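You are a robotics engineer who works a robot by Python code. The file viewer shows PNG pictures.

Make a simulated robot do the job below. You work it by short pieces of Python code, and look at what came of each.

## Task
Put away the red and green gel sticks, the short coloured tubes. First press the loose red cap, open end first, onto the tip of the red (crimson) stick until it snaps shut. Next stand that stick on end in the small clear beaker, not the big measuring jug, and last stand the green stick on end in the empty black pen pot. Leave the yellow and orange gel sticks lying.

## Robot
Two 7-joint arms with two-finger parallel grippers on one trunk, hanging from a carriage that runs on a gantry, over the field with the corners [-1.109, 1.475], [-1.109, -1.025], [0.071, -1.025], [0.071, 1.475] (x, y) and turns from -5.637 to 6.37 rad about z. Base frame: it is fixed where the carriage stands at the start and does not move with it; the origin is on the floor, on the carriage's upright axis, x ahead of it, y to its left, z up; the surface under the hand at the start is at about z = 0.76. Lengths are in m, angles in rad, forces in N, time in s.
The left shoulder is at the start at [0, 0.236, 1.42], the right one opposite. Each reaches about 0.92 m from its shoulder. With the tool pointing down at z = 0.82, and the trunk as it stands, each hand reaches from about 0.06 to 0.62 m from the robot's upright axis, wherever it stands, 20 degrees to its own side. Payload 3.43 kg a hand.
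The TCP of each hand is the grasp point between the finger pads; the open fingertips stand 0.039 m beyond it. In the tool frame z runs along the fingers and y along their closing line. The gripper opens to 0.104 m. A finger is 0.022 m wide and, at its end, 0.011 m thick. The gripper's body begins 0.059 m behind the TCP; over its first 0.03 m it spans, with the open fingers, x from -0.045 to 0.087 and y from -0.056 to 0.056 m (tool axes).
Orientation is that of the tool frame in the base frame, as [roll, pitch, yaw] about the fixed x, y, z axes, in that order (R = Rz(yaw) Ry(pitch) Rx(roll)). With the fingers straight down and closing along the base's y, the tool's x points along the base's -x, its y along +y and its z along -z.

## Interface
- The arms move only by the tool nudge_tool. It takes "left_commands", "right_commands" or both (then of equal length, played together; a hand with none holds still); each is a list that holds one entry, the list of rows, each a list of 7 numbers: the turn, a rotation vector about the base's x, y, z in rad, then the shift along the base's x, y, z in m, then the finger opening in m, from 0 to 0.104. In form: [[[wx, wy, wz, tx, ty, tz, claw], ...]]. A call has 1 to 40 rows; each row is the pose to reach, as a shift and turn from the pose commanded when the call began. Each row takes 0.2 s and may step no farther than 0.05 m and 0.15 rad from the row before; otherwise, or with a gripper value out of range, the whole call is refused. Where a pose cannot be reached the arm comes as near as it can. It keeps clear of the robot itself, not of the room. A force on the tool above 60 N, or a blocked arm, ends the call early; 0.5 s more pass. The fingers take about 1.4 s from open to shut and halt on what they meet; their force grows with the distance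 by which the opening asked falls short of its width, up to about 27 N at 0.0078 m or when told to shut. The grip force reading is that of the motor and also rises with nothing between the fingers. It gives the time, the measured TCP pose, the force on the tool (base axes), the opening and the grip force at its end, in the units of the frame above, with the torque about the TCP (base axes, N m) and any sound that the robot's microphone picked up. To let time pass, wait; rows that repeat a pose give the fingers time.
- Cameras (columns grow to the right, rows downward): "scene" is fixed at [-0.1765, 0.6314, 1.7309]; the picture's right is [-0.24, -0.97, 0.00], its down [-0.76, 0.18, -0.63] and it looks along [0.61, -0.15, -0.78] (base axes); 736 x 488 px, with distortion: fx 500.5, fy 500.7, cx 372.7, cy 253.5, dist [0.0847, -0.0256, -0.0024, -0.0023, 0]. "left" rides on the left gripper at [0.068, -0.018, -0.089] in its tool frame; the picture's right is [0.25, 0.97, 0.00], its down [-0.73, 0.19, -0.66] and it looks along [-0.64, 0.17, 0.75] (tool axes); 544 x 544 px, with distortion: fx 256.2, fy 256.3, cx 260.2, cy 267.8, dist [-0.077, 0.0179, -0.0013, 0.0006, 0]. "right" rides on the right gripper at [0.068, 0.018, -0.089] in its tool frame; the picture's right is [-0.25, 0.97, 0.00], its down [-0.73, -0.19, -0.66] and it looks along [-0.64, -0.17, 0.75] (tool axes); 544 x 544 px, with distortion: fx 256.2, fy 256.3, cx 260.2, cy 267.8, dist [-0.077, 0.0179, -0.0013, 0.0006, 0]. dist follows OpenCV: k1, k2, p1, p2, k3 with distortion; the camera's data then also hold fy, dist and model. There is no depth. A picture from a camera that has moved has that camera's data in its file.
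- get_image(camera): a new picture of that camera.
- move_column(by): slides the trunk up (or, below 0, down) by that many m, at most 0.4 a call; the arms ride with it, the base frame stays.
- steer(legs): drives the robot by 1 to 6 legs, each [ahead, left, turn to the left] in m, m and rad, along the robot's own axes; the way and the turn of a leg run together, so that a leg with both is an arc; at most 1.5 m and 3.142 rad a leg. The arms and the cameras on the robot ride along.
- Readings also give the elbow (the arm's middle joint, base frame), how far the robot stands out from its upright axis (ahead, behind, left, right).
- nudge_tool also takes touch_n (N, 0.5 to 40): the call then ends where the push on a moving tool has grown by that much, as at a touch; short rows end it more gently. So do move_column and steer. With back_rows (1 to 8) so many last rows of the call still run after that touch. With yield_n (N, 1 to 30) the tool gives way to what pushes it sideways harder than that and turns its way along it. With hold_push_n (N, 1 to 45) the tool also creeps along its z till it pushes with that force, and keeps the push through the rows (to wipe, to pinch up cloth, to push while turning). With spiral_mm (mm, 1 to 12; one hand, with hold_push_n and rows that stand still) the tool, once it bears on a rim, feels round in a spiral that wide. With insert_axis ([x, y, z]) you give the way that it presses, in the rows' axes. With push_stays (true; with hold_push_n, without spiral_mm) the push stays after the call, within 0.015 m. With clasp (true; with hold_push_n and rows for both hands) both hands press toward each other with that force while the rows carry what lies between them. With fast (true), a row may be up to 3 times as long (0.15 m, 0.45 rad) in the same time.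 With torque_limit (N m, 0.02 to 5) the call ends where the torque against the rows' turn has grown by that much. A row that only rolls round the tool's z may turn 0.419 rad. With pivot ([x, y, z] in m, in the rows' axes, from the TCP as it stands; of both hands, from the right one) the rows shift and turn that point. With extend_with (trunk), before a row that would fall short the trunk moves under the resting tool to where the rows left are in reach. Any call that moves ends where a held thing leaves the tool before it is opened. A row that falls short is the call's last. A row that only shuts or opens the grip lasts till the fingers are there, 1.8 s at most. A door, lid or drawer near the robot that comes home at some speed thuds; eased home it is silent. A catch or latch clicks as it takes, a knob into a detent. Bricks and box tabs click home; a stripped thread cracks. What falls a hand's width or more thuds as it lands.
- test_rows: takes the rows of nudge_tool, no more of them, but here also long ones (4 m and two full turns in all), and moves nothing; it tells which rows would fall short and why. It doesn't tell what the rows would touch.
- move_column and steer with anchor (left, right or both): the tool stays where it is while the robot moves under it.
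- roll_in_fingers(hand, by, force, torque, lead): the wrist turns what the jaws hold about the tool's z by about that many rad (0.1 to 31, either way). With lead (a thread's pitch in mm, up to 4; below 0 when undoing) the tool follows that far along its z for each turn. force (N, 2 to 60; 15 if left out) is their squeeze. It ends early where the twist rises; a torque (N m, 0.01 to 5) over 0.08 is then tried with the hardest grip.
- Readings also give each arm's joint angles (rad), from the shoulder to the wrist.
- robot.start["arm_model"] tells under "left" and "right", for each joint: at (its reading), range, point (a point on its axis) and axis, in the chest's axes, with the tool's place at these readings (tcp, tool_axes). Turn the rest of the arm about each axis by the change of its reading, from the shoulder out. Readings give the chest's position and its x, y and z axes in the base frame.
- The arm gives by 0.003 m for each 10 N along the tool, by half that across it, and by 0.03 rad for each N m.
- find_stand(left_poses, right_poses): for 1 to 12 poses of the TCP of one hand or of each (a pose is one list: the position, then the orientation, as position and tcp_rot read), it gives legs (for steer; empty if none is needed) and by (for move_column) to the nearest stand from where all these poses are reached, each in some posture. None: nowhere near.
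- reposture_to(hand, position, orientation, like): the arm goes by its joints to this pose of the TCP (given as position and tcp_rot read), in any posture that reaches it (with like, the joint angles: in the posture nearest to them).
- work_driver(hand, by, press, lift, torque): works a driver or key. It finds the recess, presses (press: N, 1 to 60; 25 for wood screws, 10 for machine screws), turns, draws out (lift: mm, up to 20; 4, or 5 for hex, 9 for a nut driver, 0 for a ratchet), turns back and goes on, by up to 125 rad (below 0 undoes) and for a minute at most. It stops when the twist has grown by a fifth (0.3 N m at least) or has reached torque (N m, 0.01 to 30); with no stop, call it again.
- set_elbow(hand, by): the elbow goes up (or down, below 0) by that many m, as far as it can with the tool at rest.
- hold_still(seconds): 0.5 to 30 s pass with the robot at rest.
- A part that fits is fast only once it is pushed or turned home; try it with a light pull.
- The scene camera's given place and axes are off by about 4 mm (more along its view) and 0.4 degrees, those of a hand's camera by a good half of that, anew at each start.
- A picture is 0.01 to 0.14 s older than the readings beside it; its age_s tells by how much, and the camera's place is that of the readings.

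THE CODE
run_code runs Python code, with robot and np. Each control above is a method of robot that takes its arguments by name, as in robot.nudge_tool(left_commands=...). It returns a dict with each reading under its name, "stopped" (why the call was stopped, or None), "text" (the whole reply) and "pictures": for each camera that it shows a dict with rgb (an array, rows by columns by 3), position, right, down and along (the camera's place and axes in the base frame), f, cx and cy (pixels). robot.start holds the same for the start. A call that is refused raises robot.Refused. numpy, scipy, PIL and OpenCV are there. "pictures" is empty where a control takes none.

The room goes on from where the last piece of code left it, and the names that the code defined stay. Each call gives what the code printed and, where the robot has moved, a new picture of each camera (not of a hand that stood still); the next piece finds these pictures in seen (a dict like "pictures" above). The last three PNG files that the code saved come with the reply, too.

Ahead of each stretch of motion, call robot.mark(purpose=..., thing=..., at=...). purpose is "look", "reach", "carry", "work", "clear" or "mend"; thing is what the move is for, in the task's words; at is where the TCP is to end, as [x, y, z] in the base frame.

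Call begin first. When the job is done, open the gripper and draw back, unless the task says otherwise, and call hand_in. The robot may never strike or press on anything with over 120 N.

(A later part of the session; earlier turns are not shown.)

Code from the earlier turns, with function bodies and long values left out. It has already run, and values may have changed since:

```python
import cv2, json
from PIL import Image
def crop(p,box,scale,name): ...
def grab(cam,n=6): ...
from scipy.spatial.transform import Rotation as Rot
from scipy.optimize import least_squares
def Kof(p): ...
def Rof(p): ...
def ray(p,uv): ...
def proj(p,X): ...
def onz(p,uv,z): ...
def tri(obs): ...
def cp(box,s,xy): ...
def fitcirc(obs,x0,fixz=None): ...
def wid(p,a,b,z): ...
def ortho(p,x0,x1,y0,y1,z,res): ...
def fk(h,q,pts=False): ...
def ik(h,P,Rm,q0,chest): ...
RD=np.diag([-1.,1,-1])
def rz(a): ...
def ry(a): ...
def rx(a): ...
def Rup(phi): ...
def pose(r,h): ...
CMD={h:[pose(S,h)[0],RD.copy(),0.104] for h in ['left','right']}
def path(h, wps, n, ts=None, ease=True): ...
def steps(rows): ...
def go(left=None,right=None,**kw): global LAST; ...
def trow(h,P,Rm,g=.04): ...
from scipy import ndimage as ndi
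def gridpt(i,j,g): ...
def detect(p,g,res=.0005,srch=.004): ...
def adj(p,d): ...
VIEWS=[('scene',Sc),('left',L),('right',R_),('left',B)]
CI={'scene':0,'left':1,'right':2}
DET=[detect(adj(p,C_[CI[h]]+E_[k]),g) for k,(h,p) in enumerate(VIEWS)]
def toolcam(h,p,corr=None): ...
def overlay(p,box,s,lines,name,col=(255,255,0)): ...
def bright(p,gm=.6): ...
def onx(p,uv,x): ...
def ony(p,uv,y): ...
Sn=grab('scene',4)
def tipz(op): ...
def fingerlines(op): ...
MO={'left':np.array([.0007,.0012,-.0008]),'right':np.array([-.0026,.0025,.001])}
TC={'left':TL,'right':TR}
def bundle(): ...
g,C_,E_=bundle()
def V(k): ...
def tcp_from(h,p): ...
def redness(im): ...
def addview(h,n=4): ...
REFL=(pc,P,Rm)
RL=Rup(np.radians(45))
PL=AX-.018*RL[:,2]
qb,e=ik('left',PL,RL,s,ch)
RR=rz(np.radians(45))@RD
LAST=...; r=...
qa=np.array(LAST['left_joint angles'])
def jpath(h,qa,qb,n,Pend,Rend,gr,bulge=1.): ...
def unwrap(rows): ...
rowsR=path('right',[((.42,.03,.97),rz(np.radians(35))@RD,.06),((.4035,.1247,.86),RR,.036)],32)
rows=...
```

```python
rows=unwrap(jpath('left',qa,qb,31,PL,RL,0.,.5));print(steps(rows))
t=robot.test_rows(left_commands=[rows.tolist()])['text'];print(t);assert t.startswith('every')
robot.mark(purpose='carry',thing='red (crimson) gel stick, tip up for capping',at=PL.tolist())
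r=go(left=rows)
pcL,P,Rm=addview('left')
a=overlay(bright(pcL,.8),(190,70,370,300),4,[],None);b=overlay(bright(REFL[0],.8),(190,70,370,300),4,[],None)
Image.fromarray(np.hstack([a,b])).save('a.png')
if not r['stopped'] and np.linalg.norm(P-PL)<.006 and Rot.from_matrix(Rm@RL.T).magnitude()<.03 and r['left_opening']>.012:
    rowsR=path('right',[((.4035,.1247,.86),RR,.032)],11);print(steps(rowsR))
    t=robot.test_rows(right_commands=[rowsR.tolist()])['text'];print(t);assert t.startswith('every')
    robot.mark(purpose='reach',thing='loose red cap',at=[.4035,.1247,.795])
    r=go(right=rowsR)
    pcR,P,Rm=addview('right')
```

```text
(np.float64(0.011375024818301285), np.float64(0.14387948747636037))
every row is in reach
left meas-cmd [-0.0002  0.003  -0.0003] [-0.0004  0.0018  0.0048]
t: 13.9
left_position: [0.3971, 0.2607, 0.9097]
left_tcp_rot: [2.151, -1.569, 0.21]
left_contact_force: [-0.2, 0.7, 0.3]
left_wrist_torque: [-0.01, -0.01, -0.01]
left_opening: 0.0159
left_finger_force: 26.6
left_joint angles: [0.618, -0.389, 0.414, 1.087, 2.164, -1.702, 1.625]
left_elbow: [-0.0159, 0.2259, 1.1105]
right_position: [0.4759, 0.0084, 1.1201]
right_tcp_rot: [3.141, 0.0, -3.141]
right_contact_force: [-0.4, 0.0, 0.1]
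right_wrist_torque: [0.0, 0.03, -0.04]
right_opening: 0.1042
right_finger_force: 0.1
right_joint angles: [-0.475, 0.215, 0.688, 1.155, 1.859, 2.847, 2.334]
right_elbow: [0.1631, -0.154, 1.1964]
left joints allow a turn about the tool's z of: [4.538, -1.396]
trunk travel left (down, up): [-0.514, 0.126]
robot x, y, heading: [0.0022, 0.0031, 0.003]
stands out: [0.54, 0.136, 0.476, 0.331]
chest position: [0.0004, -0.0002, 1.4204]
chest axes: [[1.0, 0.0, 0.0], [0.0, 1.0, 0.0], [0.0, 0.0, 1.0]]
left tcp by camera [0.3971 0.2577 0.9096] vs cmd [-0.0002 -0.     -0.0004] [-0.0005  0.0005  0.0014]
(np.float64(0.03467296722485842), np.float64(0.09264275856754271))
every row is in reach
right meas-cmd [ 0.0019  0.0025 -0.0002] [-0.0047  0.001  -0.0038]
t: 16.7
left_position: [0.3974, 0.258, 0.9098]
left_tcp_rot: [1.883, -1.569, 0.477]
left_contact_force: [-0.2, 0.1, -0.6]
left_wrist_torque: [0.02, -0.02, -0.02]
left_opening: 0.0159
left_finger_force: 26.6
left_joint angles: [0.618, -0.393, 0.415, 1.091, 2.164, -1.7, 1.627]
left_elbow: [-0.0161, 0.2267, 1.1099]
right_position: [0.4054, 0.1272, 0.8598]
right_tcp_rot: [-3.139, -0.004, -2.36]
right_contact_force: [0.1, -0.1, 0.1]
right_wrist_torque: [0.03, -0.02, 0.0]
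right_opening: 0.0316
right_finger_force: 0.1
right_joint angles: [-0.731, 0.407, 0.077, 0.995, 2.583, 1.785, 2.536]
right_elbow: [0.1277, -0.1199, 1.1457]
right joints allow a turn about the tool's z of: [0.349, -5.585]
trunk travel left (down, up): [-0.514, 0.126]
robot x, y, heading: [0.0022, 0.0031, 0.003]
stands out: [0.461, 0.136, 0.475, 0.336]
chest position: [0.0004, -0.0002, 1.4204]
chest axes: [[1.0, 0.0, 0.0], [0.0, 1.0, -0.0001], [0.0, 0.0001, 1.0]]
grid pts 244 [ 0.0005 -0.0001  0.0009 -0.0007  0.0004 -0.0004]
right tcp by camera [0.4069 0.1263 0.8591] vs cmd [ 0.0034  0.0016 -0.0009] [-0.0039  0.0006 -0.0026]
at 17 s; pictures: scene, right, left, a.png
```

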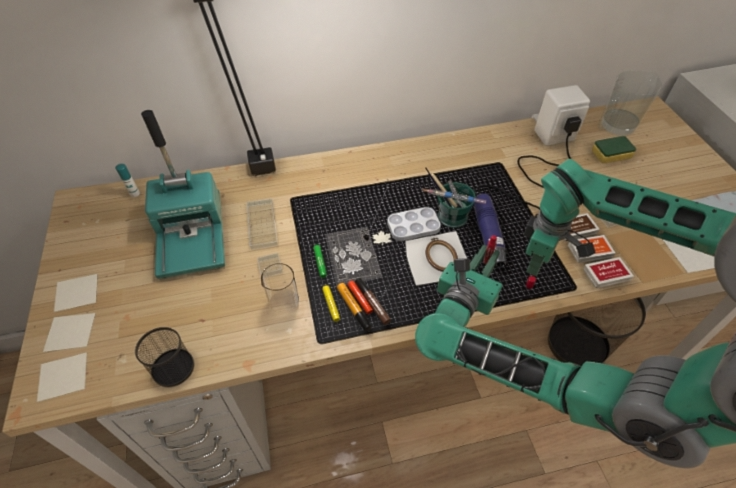

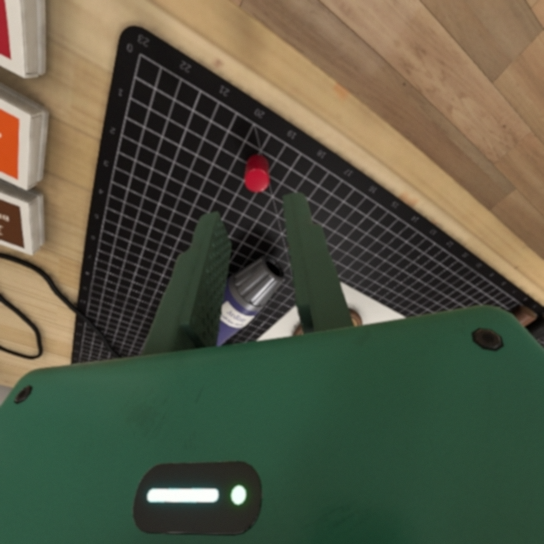

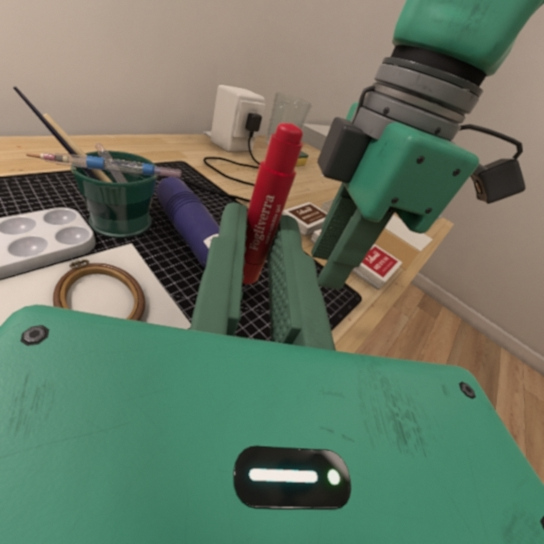

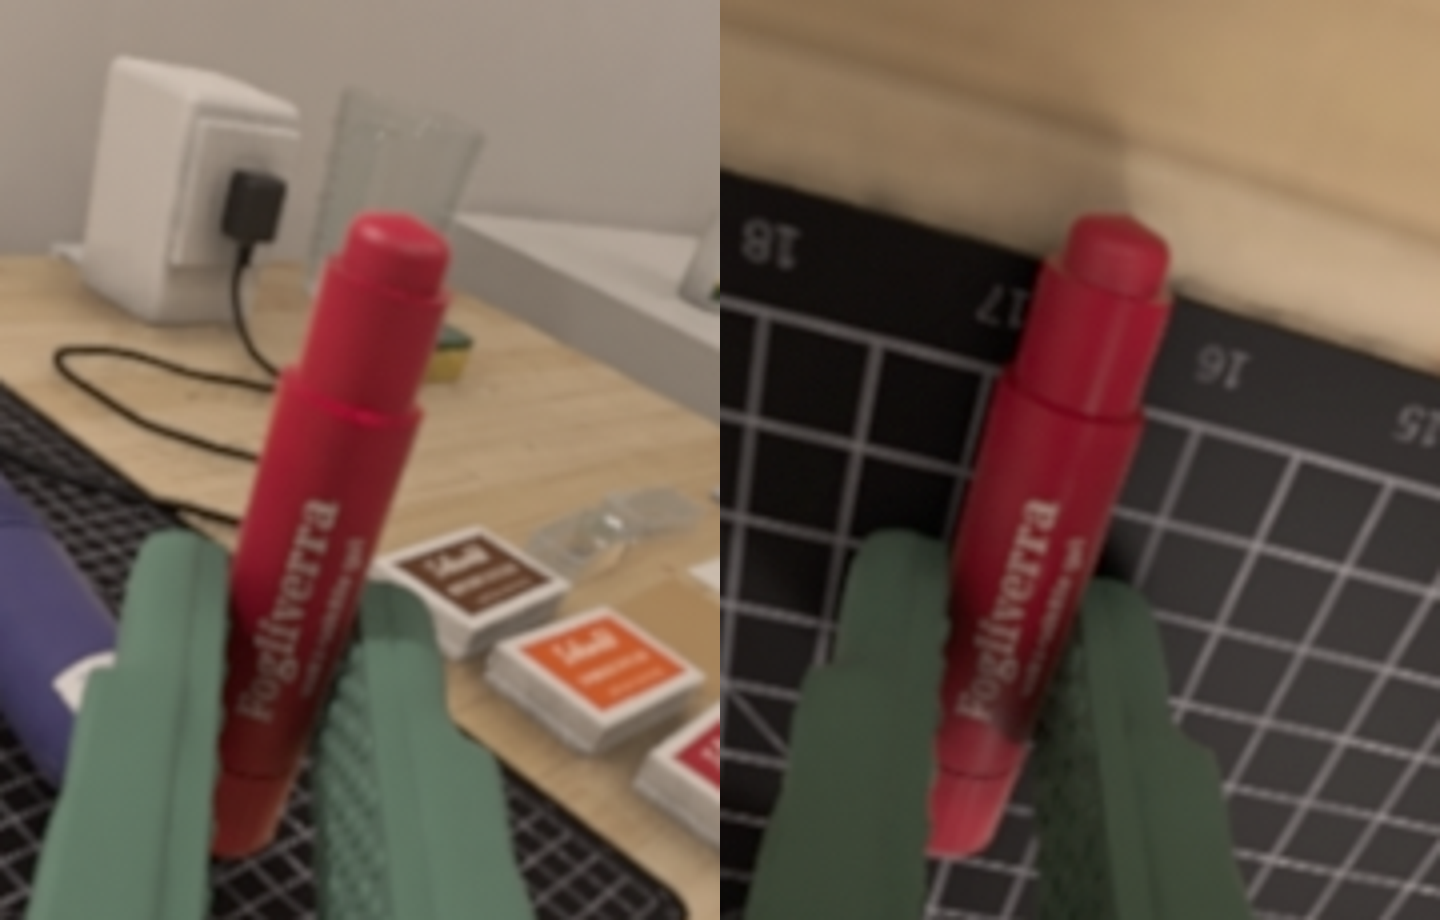

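```python
print([(h,len(d)) for (h,p),d in zip(VIEWS,DET)])
def bundle(zc=None):
    n=len(VIEWS)
    def un(x): return x[:5],x[5:23].reshape(3,6),x[23:].reshape(n,6)
    def f(x):
        g,c,e=un(x);res=[]
        for k,((h,p),d) in enumerate(zip(VIEWS,DET)):
            if len(d)==0: continue
            d=d[::2]
            rr=(proj(adj(p,c[CI[h]]+e[k]),gridpt(d[:,0],d[:,1],g))-d[:,2:]).ravel()/.3
            res.append(np.sign(rr)*np.sqrt(np.log1p(rr**2)))
        res+= [c[0]/np.r_[.004,.004,.01,[.007]*3],c[1][3:]/.004,c[2][3:]/.004,(e/np.r_[[.0006]*3,[.0015]*3]).ravel(),[(g[4]-.0127)/1e-5]]
        if zc: res.append([(g[2]-zc)/.0006])
        for h in MO:
            T=TC[h];Ta=adj(T,c[CI[h]]);F=np.array([0,0,.02])
            res.append((Rof(Ta).T@(F-Ta['position'])-Rof(T).T@(F-T['position']-MO[h]))/np.array([.0005,.001,.002]))
        return np.concatenate(res)
    r=least_squares(f,np.r_[g,C_.ravel(),np.zeros(6*n)],x_scale=.001)
    gg,c,e=un(r.x);sd=np.sqrt(np.diag(np.linalg.inv(r.jac.T@r.jac)))
    print('grid',gg,sd[:5]);print(c);print(e)
    return gg,c,e
g,C_,E_=bundle(.7633)
for h in MO: print(h,adj(TC[h],C_[CI[h]])['position'])
pcR=V(len(VIEWS)-1);P,Rm=tcp_from('right',pcR);print(P,P-CMD['right'][0],Rot.from_matrix(Rm@RR.T).as_rotvec())
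def circ(c,rad,Rm=np.eye(3),n=60):
    a=np.linspace(0,2*np.pi,n);return np.array(c)+(np.c_[np.cos(a),np.sin(a),0*a]*rad)@Rm.T
def edgepts(p,box,fn,thr=None,s=6):
    im=np.array(Image.fromarray(p['rgb']).crop(box).resize(((box[2]-box[0])*s,(box[3]-box[1])*s),Image.BICUBIC))
    v=fn(im);mx=ndi.maximum_filter(v,4*s)
    m=((v>.5*mx)&(v>(thr or 25))).astype(np.uint8)
    c=max(cv2.findContours(m,cv2.RETR_EXTERNAL,cv2.CHAIN_APPROX_NONE)[0],key=cv2.contourArea)[:,0]
    return (c[::4]+.5)/s-.5+np.array(box[:2])
def hulldist(p,pts3,uv):
    H=cv2.convexHull((proj(p,pts3)).astype(np.float32))
    return np.array([cv2.pointPolygonTest(H,(float(u),float(v)),True) for u,v in uv])
obs=[]
for k in [3,5,6,7,len(VIEWS)-1]:
    p=V(k);uv=proj(p,np.vstack([circ([.4035,.1247,g[2]],.012),circ([.4035,.1247,g[2]+.03],.012)]))
    box=tuple(int(v) for v in np.r_[uv.min(0)-2,uv.max(0)+3]);obs.append((p,edgepts(p,box,redness)))
def f(x): return np.concatenate([hulldist(p,np.vstack([circ([x[0],x[1],g[2]],x[3]),circ([x[0],x[1],g[2]+x[2]],x[4])]),uv) for p,uv in obs])
rs=least_squares(f,[.4035,.1247,.028,.008,.008],diff_step=1e-3,x_scale=.001,loss='soft_l1',f_scale=.3);CAP=rs.x;print('cap',CAP,np.std(rs.fun))
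overlay(bright(pcR,.7),(170,130,350,310),5.5,[P+l@Rm.T for l in fingerlines(LAST['right_opening'])]+[circ([CAP[0],CAP[1],g[2]],CAP[3]),circ([CAP[0],CAP[1],g[2]+CAP[2]],CAP[4])],'a.png');
```

```text
[('scene', 383), ('left', 351), ('right', 377), ('left', 343), ('right', 359), ('left', 183), ('left', 178), ('left', 336), ('left', 0), ('right', 244)]
grid [0.5955 0.3245 0.7626 0.0022 0.0127] [0.0008 0.0005 0.0005 0.0019 0.    ]
[[-0.0024  0.0008  0.0125  0.0005 -0.0041 -0.0018]
 [ 0.001   0.0011 -0.0021  0.0003  0.0049 -0.0004]
 [ 0.0027  0.0022  0.0005 -0.0003  0.0008 -0.0038]]
[[-0.0001  0.      0.      0.     -0.0002 -0.0001]
 [-0.0002  0.0005 -0.0001 -0.0004 -0.      0.0005]
 [-0.0004  0.0003 -0.0003  0.0002 -0.0002 -0.0002]
 [ 0.      0.0002 -0.0002 -0.0002  0.0008  0.    ]
 [-0.0005  0.0003 -0.0002 -0.0002 -0.0004 -0.0003]
 [-0.0004 -0.0004 -0.0004  0.0009  0.0018  0.0001]
 [ 0.     -0.0002  0.0007 -0.     -0.0016  0.0001]
 [ 0.001   0.0001 -0.0001 -0.0005  0.     -0.0007]
 [-0.     -0.     -0.      0.     -0.      0.    ]
 [ 0.0003 -0.      0.0003 -0.0005  0.0004 -0.0002]]
left [ 0.0687 -0.0172 -0.0913]
right [ 0.0653  0.0201 -0.0901]
[0.4067 0.126  0.8595] [ 0.0032  0.0013 -0.0005] [-0.0039  0.0009 -0.0028]
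cap [0.4036 0.1242 0.0268 0.008  0.008 ] 0.26781100776070604
at 17 s; pictures: a.png
```

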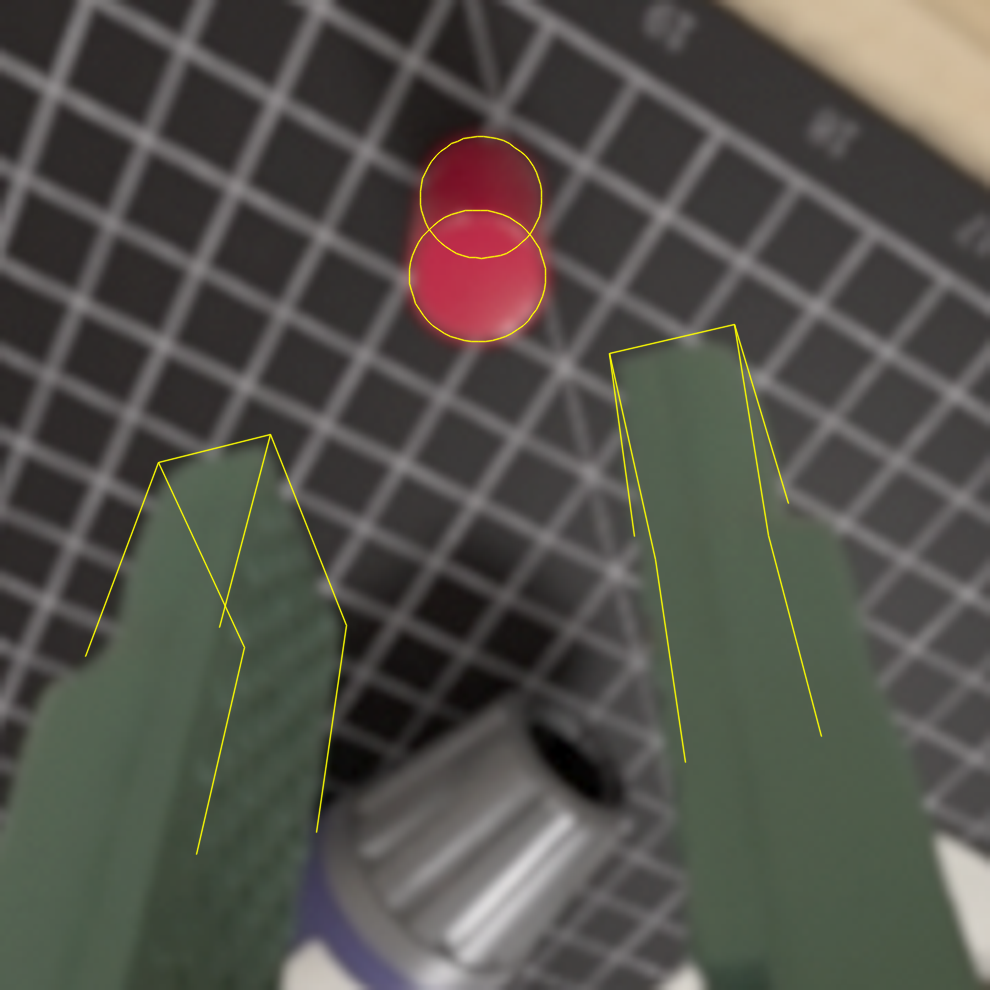

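```python
rows=path('right',[((.4010,.1230,.825),RR,.028),((.4010,.1230,.7942),RR,.028)],5)
robot.mark(purpose='reach',thing='loose red cap',at=[.4036,.1242,.794])
r=go(right=rows)
pcR,P,Rm=addview('right')
print('cap mouth in tool',Rm.T@(np.array([CAP[0],CAP[1],g[2]])-P))
overlay(bright(pcR,.7),(170,150,350,330),5.5,[P+l@Rm.T for l in fingerlines(LAST['right_opening'])]+[circ([CAP[0],CAP[1],g[2]],CAP[3]),circ([CAP[0],CAP[1],g[2]+CAP[2]],CAP[4])],'a.png');
```

```text
right meas-cmd [-0.0002 -0.0004 -0.0006] [-0.0047  0.0024  0.0022]
t: 18.1
left_position: [0.3973, 0.2579, 0.9097]
left_tcp_rot: [1.886, -1.569, 0.473]
left_contact_force: [-0.3, 0.4, -0.4]
left_wrist_torque: [-0.02, 0.0, -0.03]
left_opening: 0.0159
left_finger_force: 26.4
left_joint angles: [0.618, -0.393, 0.415, 1.091, 2.164, -1.7, 1.627]
left_elbow: [-0.0161, 0.2267, 1.1099]
right_position: [0.4008, 0.1226, 0.7936]
right_tcp_rot: [-3.14, -0.005, -2.354]
right_contact_force: [0.7, -0.2, -0.9]
right_wrist_torque: [-0.02, -0.01, 0.0]
right_opening: 0.0284
right_finger_force: 0.0
right_joint angles: [-0.73, 0.531, -0.042, 0.782, 2.698, 1.513, 2.642]
right_elbow: [0.1428, -0.1095, 1.158]
right joints allow a turn about the tool's z of: [0.349, -5.585]
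trunk travel left (down, up): [-0.514, 0.126]
robot x, y, heading: [0.0022, 0.0031, 0.003]
stands out: [0.458, 0.136, 0.475, 0.336]
chest position: [0.0004, -0.0003, 1.4204]
chest axes: [[1.0, 0.0, -0.0001], [0.0, 1.0, -0.0001], [0.0001, 0.0001, 1.0]]
grid pts 119 [-0.001   0.0011  0.0012 -0.0006  0.0007  0.0013]
right tcp by camera [0.404  0.1223 0.794 ] vs cmd [ 0.003  -0.0007 -0.0002] [-0.0038  0.0011  0.0046]
cap mouth in tool [-0.0012  0.0017  0.0314]
at 18 s; pictures: scene, right, a.png
```

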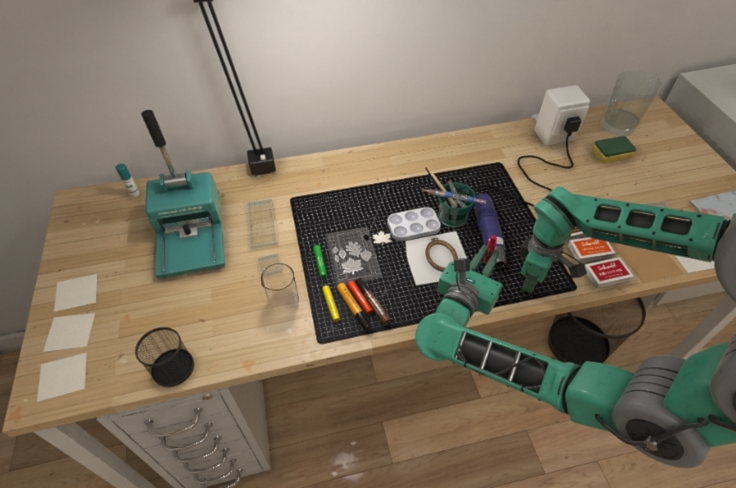

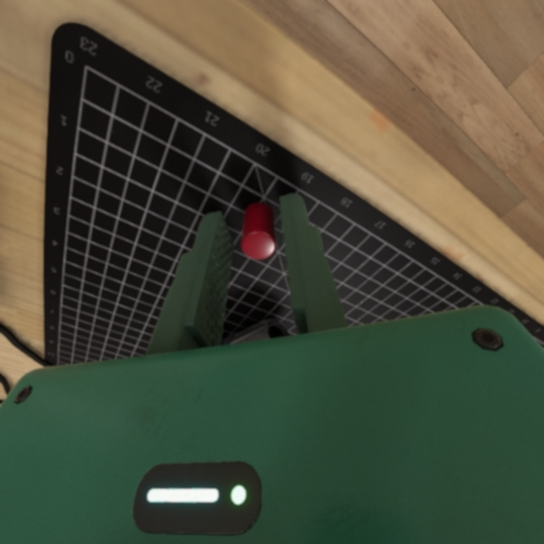

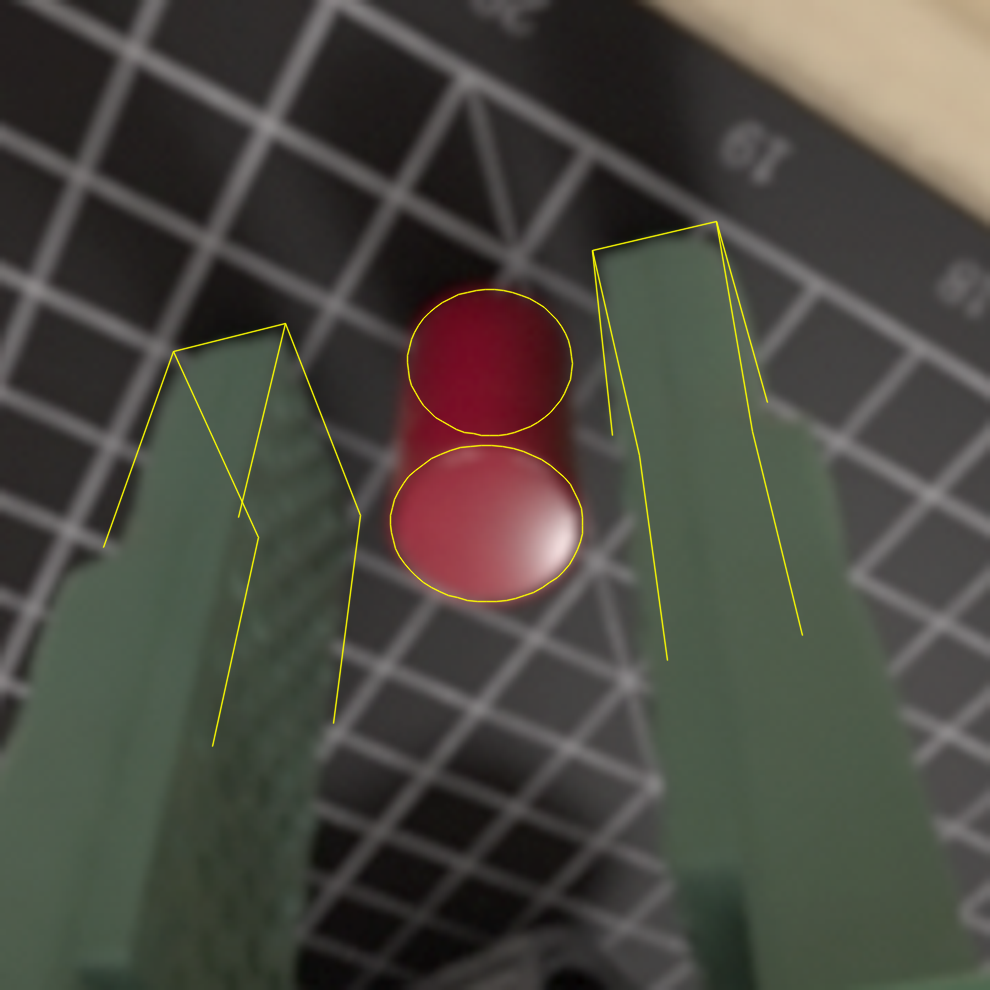

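```python
r=go(right=[[0,0,0,-.0003,.0015,0,0.]])
pcR,P,Rm=addview('right');REFR=(pcR,P,Rm)
assert .012<r['right_opening']<.018
z0=CMD['right'][0]
rows=path('right',[((.402,.130,.90),RR,0.),((.404,.165,1.005),RR,0.),((.408,.225,1.022),RR,0.),((.4085,.2445,1.009),RR,0.)],11);print(rows[:,3:6]+z0,steps(rows))
t=robot.test_rows(right_commands=[rows.tolist()])['text'];print(t);assert t.startswith('every')
robot.mark(purpose='carry',thing='loose red cap, to the tip of the red stick',at=[.4085,.2445,1.009])
r=go(right=rows)
pcR,PR_,RmR=addview('right');pcL,PL_,RmL=addview('left')
overlay(bright(pcR,.7),(170,110,350,290),5.5,[],'a.png');overlay(bright(pcL,.7),(220,20,380,200),5.5,[],'b.png');
```

```text
right meas-cmd [ 0.0007 -0.0009 -0.0011] [-0.0047  0.0024  0.0022]
t: 19.0
left_position: [0.3973, 0.2581, 0.9098]
left_tcp_rot: [1.914, -1.571, 0.447]
left_contact_force: [-0.3, 1.1, -0.4]
left_wrist_torque: [0.01, -0.02, 0.01]
left_opening: 0.0159
left_finger_force: 27.0
left_joint angles: [0.618, -0.393, 0.415, 1.091, 2.164, -1.7, 1.627]
left_elbow: [-0.0161, 0.2267, 1.1099]
right_position: [0.4014, 0.1236, 0.7931]
right_tcp_rot: [-3.14, -0.005, -2.354]
right_contact_force: [0.0, -1.0, 0.5]
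right_wrist_torque: [-0.03, 0.03, 0.03]
right_opening: 0.0161
right_finger_force: 23.6
right_joint angles: [-0.731, 0.538, -0.045, 0.775, 2.7, 1.51, 2.644]
right_elbow: [0.1411, -0.1095, 1.1574]
right joints allow a turn about the tool's z of: [0.349, -5.585]
trunk travel left (down, up): [-0.514, 0.126]
robot x, y, heading: [0.0022, 0.0031, 0.003]
stands out: [0.459, 0.136, 0.476, 0.336]
chest position: [0.0004, -0.0002, 1.4204]
chest axes: [[1.0, 0.0, 0.0], [0.0, 1.0, 0.0], [0.0, 0.0, 1.0]]
grid pts 135 [-0.0011 -0.001   0.0011  0.0001  0.0004  0.0001]
right tcp by camera [0.4038 0.1234 0.7939] vs cmd [ 0.0031 -0.0011 -0.0003] [-0.0042  0.0015  0.0048]
[[0.4009 0.1246 0.8097]
 [0.4011 0.1253 0.8326]
 [0.4014 0.1269 0.8609]
 [0.4019 0.1294 0.8928]
 [0.4024 0.1342 0.9293]
 [0.4029 0.1445 0.9687]
 [0.4037 0.1589 0.9985]
 [0.4051 0.1801 1.0127]
 [0.4073 0.2107 1.0207]
 [0.4082 0.2321 1.0198]
 [0.4085 0.2445 1.009 ]] (np.float64(0.04073370241534474), np.float64(0.0))
every row is in reach
right meas-cmd [-0.0003 -0.0004  0.0017] [-0.0031  0.004   0.0022]
t: 21.7
left_position: [0.3974, 0.2579, 0.9097]
left_tcp_rot: [1.839, -1.568, 0.519]
left_contact_force: [-0.7, 0.5, 0.5]
left_wrist_torque: [-0.01, 0.02, 0.02]
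left_opening: 0.0159
left_finger_force: 26.7
left_joint angles: [0.618, -0.393, 0.415, 1.091, 2.164, -1.7, 1.627]
left_elbow: [-0.0161, 0.2267, 1.1099]
right_position: [0.4082, 0.2441, 1.0107]
right_tcp_rot: [3.141, -0.005, -2.354]
right_contact_force: [-0.4, -0.6, -0.6]
right_wrist_torque: [0.04, -0.03, 0.01]
right_opening: 0.0161
right_finger_force: 26.9
right_joint angles: [-0.867, 0.716, 0.136, 0.831, 2.436, 2.079, 2.515]
right_elbow: [0.1611, -0.0401, 1.2212]
right joints allow a turn about the tool's z of: [0.349, -5.585]
trunk travel left (down, up): [-0.514, 0.126]
robot x, y, heading: [0.0022, 0.0031, 0.003]
stands out: [0.467, 0.136, 0.475, 0.336]
chest position: [0.0004, -0.0003, 1.4204]
chest axes: [[1.0, 0.0, 0.0], [0.0, 1.0, -0.0001], [0.0, 0.0001, 1.0]]
grid pts 388 [-0.0007  0.0001 -0.0002  0.0031  0.     -0.0009]
right tcp by camera [0.4099 0.2437 1.0107] vs cmd [ 0.0014 -0.0008  0.0017] [-0.005   0.0028  0.0042]
grid pts 28 [-0.0013 -0.0007 -0.0013  0.0029 -0.0045  0.    ]
left tcp by camera [0.3982 0.2597 0.9105] vs cmd [0.0009 0.002  0.0005] [-0.0006 -0.0019  0.0056]
at 22 s; pictures: scene, right, a.png, b.png
```

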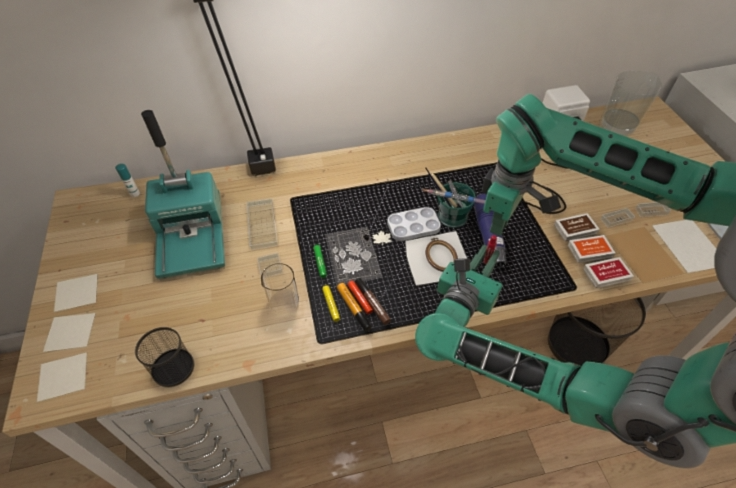

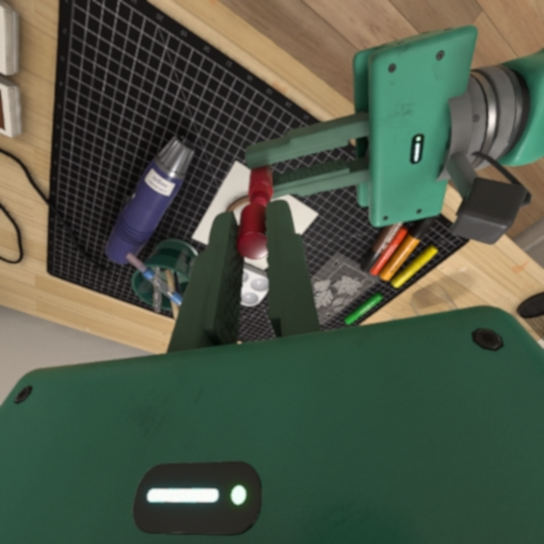

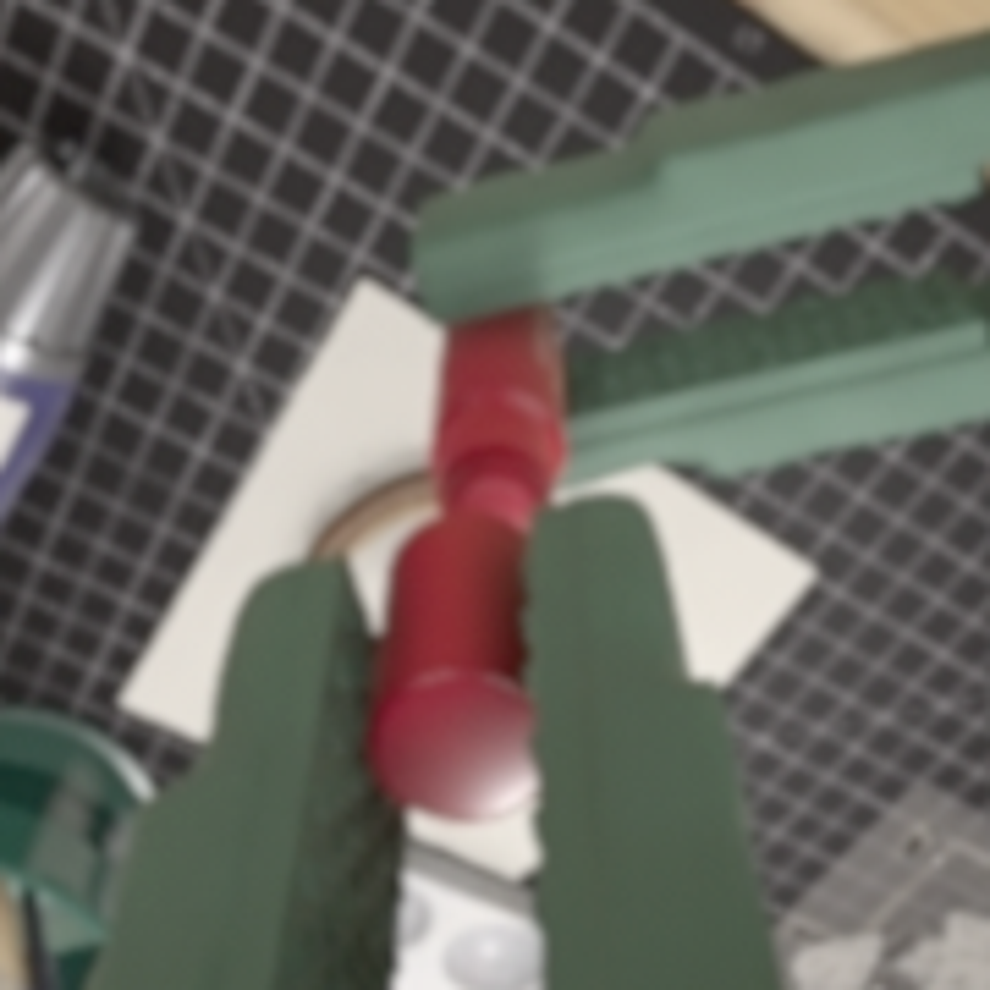

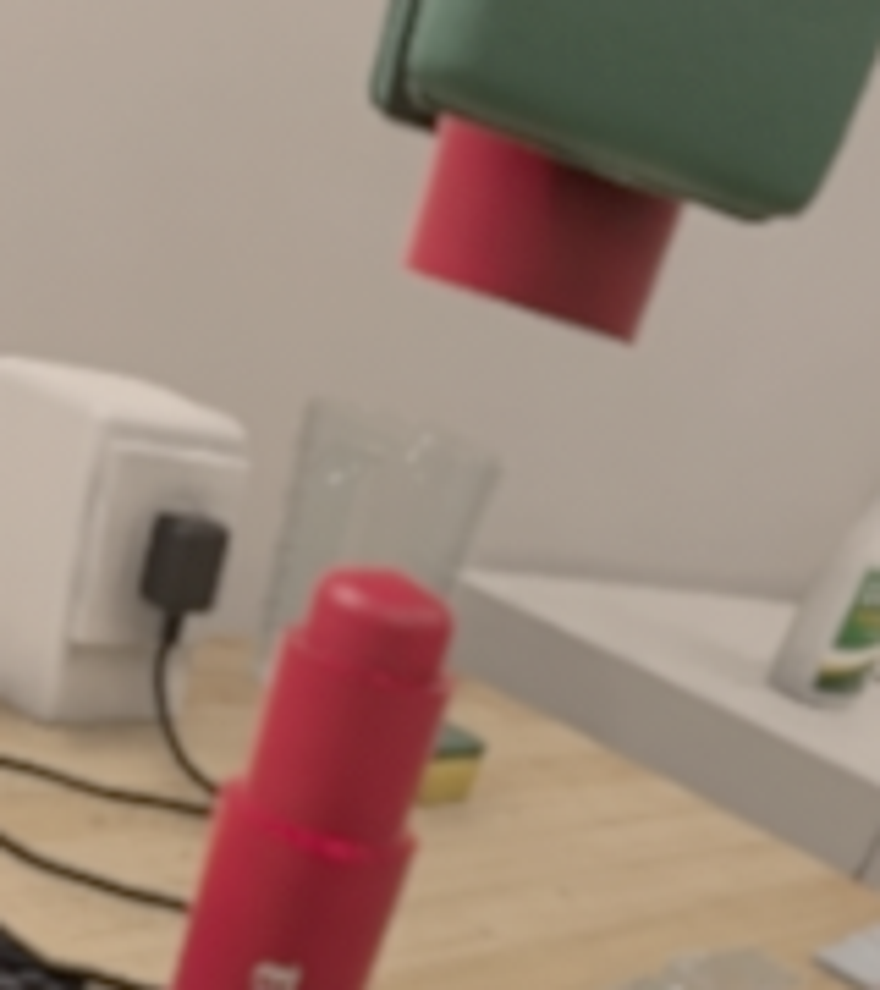

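```python
def vplane(p,c,z0,z1,w=.02,res=.0001):
    d=np.array(c[:2])-p['position'][:2];d/=np.linalg.norm(d);n=np.array([d[1],-d[0],0])
    us=np.arange(-w,w,res);zs=np.arange(z1,z0,-res)
    Z,U=np.meshgrid(zs,us,indexing='ij')
    X=np.array([c[0],c[1],0])+U.ravel()[:,None]*n+Z.ravel()[:,None]*np.array([0,0,1.])
    uv=proj(p,X).reshape(Z.shape+(2,)).astype(np.float32)
    return cv2.remap(p['rgb'],uv[...,0],uv[...,1],cv2.INTER_CUBIC),n,us,zs
def edges(o,us,zs,z,rad,c0=0,win=.003):
    i=np.argmin(abs(zs-z));row=o[max(i-4,0):i+5].astype(float).mean(0)
    gr=np.linalg.norm(ndi.gaussian_filter1d(row,3,axis=0,order=1),axis=1);out=[]
    for s in(-1,1):
        m=np.where(abs(us-c0-s*rad)<win)[0];k=m[gr[m].argmax()];kk=np.arange(k-6,k+7);w=np.clip(gr[kk]-.5*gr[k],0,None);out.append((us[kk]*w).sum()/w.sum())
    return np.round(np.r_[out,np.mean(out),out[1]-out[0]]*1000,2)
c=np.array([.4105,.2455])
oL,nL,us,zs=vplane(pcL,c,.885,.995);oR,nR,_,zsR=vplane(pcR,c,.915,1.025)
print(nL,nR)
for z in [.985,.982,.9805,.957,.952,.948,.94,.935,.93,.925]: print('L',z,edges(oL,us,zs,z,.0053 if z==.957 else .0068 if .944<z<.955 else .008,win=.0028))
for z in [1.008,1.005,.99,.985,.98,.978,.956,.953,.943,.94,.935,.93,.925]: print('R',z,edges(oR,us,zsR,z,.0068 if .944<z<.96 else .008,win=.0035))
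im=np.hstack([oL[:1100],oR[:1100]]);im=(255*(im/255.)**.7).astype(np.uint8)
for x in (120,200,280,520,600,680): im[::4,x]=(255,255,0)
Image.fromarray(im).save('a.png')
```

```text
[-0.8115 -0.5844  0.    ] [ 0.485  -0.8745  0.    ]
L 0.985 [-6.03  9.26  1.61 15.29]
L 0.982 [-6.02  9.26  1.62 15.29]
L 0.9805 [-6.04  9.24  1.6  15.28]
L 0.957 [-6.    4.32 -0.84 10.31]
L 0.952 [-7.13  9.43  1.15 16.55]
L 0.948 [-7.12  9.38  1.13 16.51]
L 0.94 [-8.41  7.05 -0.68 15.46]
L 0.935 [-8.6   6.99 -0.8  15.6 ]
L 0.93 [-8.69  7.01 -0.84 15.71]
L 0.925 [-9.17  7.12 -1.03 16.3 ]
R 1.008 [-4.73  8.59  1.93 13.32]
R 1.005 [-4.3   8.71  2.2  13.01]
R 0.99 [-4.4   9.4   2.5  13.79]
R 0.985 [-4.19 10.91  3.36 15.1 ]
R 0.98 [-4.44  9.49  2.52 13.93]
R 0.978 [-4.34  9.43  2.54 13.78]
R 0.956 [-7.32  5.11 -1.1  12.44]
R 0.953 [-7.61  9.69  1.04 17.3 ]
R 0.943 [-9.03  6.41 -1.31 15.43]
R 0.94 [-8.9   6.4  -1.25 15.31]
R 0.935 [-9.19  6.32 -1.43 15.51]
R 0.93 [-9.48  6.4  -1.54 15.88]
R 0.925 [-9.54  6.47 -1.53 16.02]
at 22 s; pictures: a.png
```

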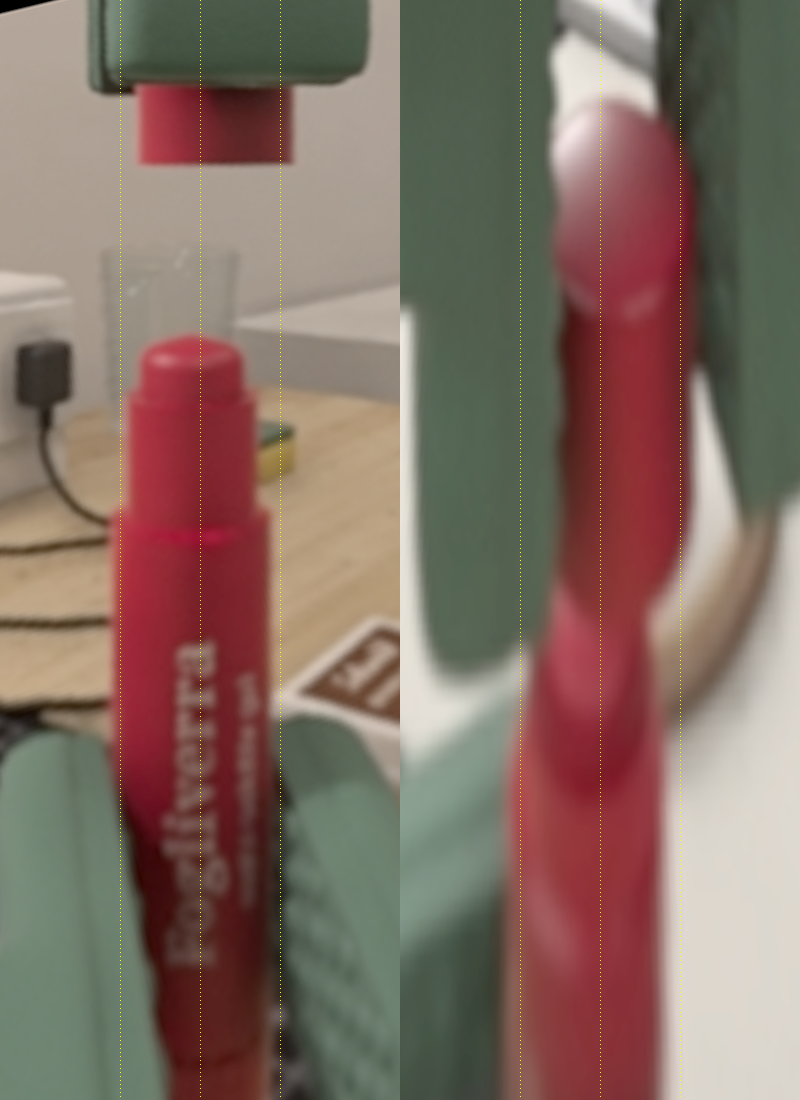

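```python
p0=CMD['right'][0].copy()
rows=path('right',[(p0+[.0004,.0034,-.0145],RR,0.)],3)
robot.mark(purpose='carry',thing='loose red cap, to the tip of the red stick',at=(p0+[.0004,.0034,-.0145]).tolist())
r=go(right=rows)
def look2(zl,zr):
    global pcR,pcL
    pcR,PR_,RmR=addview('right');pcL,PL_,RmL=addview('left')
    oL,nL,us,zs=vplane(pcL,c,.885,.995);oR,nR,_,zsR=vplane(pcR,c,.895,1.005)
    for z,rad in zl: print('L',z,edges(oL,us,zs,z,rad,c0=-.0008,win=.002))
    for z,rad in zr: print('R',z,edges(oR,us,zsR,z,rad,c0=-.0012,win=.0025))
    im=np.hstack([oL[:1100],oR[:1100]]);im=(255*(im/255.)**.7).astype(np.uint8)
    for x in (120,200,280,520,600,680): im[::4,x]=(255,255,0)
    Image.fromarray(im).save('a.png')
look2([(.970,.0077),(.966,.0077),(.957,.0052),(.95,.0064),(.94,.0078),(.93,.0078)],[(z,.0078) for z in [.99,.975,.97,.965,.943,.94,.935,.93]])
```

```text
right meas-cmd [0.0014 0.0002 0.0009] [-0.0047  0.0024  0.0022]
t: 22.8
left_position: [0.3974, 0.2581, 0.9098]
left_tcp_rot: [1.929, -1.569, 0.426]
left_contact_force: [0.2, -0.4, -0.6]
left_wrist_torque: [0.0, -0.03, -0.01]
left_opening: 0.0159
left_finger_force: 26.8
left_joint angles: [0.618, -0.393, 0.415, 1.091, 2.164, -1.7, 1.627]
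left_elbow: [-0.0161, 0.2267, 1.1099]
right_position: [0.4103, 0.2481, 0.9954]
right_tcp_rot: [-3.14, -0.005, -2.354]
right_contact_force: [-0.2, 0.8, -0.1]
right_wrist_torque: [0.02, -0.02, -0.03]
right_opening: 0.0161
right_finger_force: 26.8
right_joint angles: [-0.869, 0.754, 0.096, 0.784, 2.477, 2.004, 2.557]
right_elbow: [0.1663, -0.0382, 1.2204]
right joints allow a turn about the tool's z of: [0.349, -5.585]
trunk travel left (down, up): [-0.514, 0.126]
robot x, y, heading: [0.0022, 0.0031, 0.003]
stands out: [0.468, 0.136, 0.476, 0.336]
chest position: [0.0004, -0.0002, 1.4204]
chest axes: [[1.0, 0.0, 0.0], [0.0, 1.0, 0.0], [0.0, 0.0, 1.0]]
grid pts 382 [-0.0015 -0.0001  0.0007  0.0018  0.0012 -0.0015]
right tcp by camera [0.4113 0.2472 0.9951] vs cmd [ 0.0024 -0.0007  0.0006] [-0.0047  0.0019  0.0047]
grid pts 33 [-0.0013 -0.0008 -0.0011  0.0027 -0.0044 -0.0003]
left tcp by camera [0.3981 0.2597 0.9105] vs cmd [0.0009 0.0019 0.0005] [-0.0006 -0.0016  0.0059]
L 0.97 [-10.6    6.15  -2.23  16.75]
L 0.966 [-9.5   6.03 -1.73 15.53]
L 0.957 [-5.93  4.35 -0.79 10.29]
L 0.95 [-7.05  5.57 -0.74 12.62]
L 0.94 [-8.35  7.09 -0.63 15.44]
L 0.93 [-8.65  7.07 -0.79 15.72]
R 0.99 [-6.83  5.81 -0.51 12.63]
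R 0.975 [-6.26  8.    0.87 14.27]
R 0.97 [-6.5   6.63  0.06 13.14]
R 0.965 [-6.41  6.62  0.1  13.02]
R 0.943 [-9.03  6.44 -1.29 15.47]
R 0.94 [-8.89  6.31 -1.29 15.2 ]
R 0.935 [-9.1   6.32 -1.39 15.41]
R 0.93 [-9.48  6.38 -1.55 15.87]
at 23 s; pictures: scene, right, left, a.png
```

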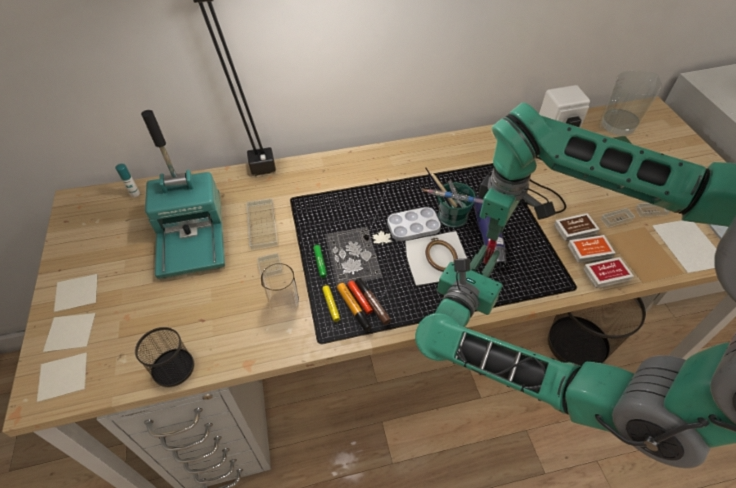

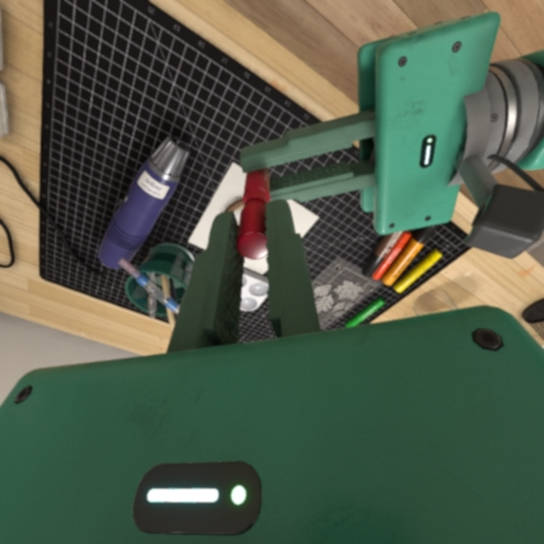

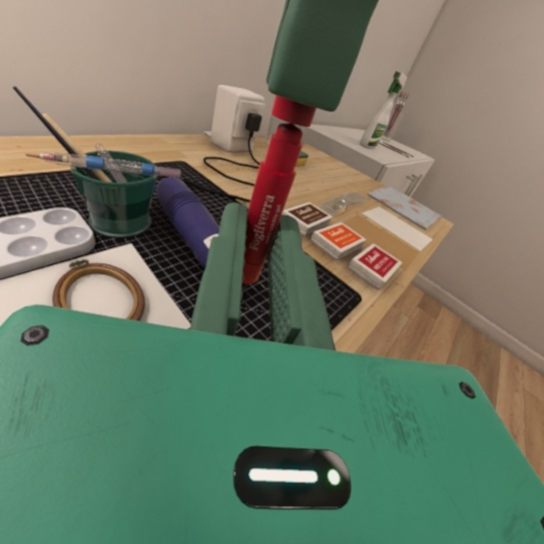

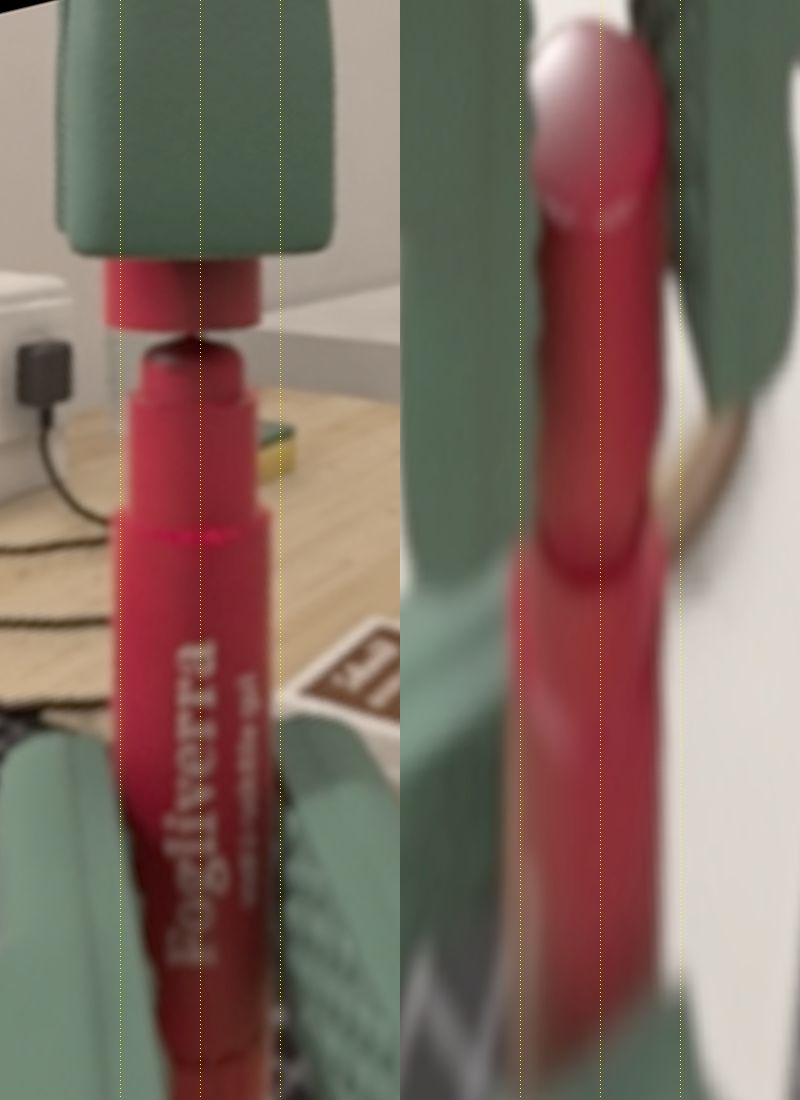

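```python
p0=CMD['right'][0].copy()
dz=[.002,.0045,.007,.0095,.012,.014,.016,.0175,.019,.0205]
rows=np.array([[0,0,0,-.0009,-.0004,-d,0.] for d in dz])
robot.mark(purpose='work',thing='press the red cap onto the tip of the red stick',at=(p0+[-.0009,-.0004,-.0205]).tolist())
r=go(right=rows,touch_n=8)
look2([(.948,.0077),(.946,.0077),(.94,.0078),(.93,.0078)],[(z,.0078) for z in [.96,.95,.94,.93]])
```

```text
right meas-cmd [0.0013 0.0008 0.003 ] [-0.0047  0.0024  0.0022]
t: 25.1
left_position: [0.3976, 0.2595, 0.908]
left_tcp_rot: [2.239, -1.566, 0.12]
left_contact_force: [0.1, 0.3, -3.7]
left_wrist_torque: [0.0, 0.02, 0.0]
left_opening: 0.0159
left_finger_force: 26.9
left_joint angles: [0.618, -0.393, 0.415, 1.089, 2.162, -1.7, 1.627]
left_elbow: [-0.0161, 0.2267, 1.1099]
right_position: [0.4093, 0.2483, 0.977]
right_tcp_rot: [-3.14, -0.005, -2.354]
right_contact_force: [-1.6, -0.5, 4.0]
right_wrist_torque: [0.0, 0.0, -0.02]
right_opening: 0.0161
right_finger_force: 27.0
right_joint angles: [-0.869, 0.768, 0.063, 0.754, 2.513, 1.936, 2.594]
right_elbow: [0.1639, -0.0394, 1.2237]
right joints allow a turn about the tool's z of: [0.349, -5.585]
trunk travel left (down, up): [-0.514, 0.126]
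robot x, y, heading: [0.0022, 0.0031, 0.003]
stands out: [0.467, 0.136, 0.475, 0.336]
chest position: [0.0004, -0.0002, 1.4204]
chest axes: [[1.0, 0.0, 0.0], [0.0, 1.0, 0.0], [0.0, 0.0, 1.0]]
grid pts 346 [-0.0016 -0.0015 -0.0003  0.0021 -0.0008 -0.0007]
right tcp by camera [0.4106 0.2467 0.9767] vs cmd [ 0.0026 -0.0008  0.0027] [-0.0037  0.0021  0.005 ]
grid pts 91 [-0.0016  0.0002 -0.001   0.0011 -0.0041 -0.0001]
left tcp by camera [0.398  0.2592 0.9103] vs cmd [0.0007 0.0015 0.0003] [0.0023 0.0026 0.0067]
L 0.948 [-9.47  7.13 -1.17 16.6 ]
L 0.946 [-8.31  7.2  -0.55 15.51]
L 0.94 [-8.09  7.34 -0.38 15.43]
L 0.93 [-8.33  7.34 -0.5  15.67]
R 0.96 [-6.57  6.94  0.18 13.51]
R 0.95 [-6.53  6.81  0.14 13.34]
R 0.94 [-6.5   6.26 -0.12 12.77]
R 0.93 [-9.28  6.42 -1.43 15.7 ]
at 25 s; pictures: scene, right, left, a.png
```

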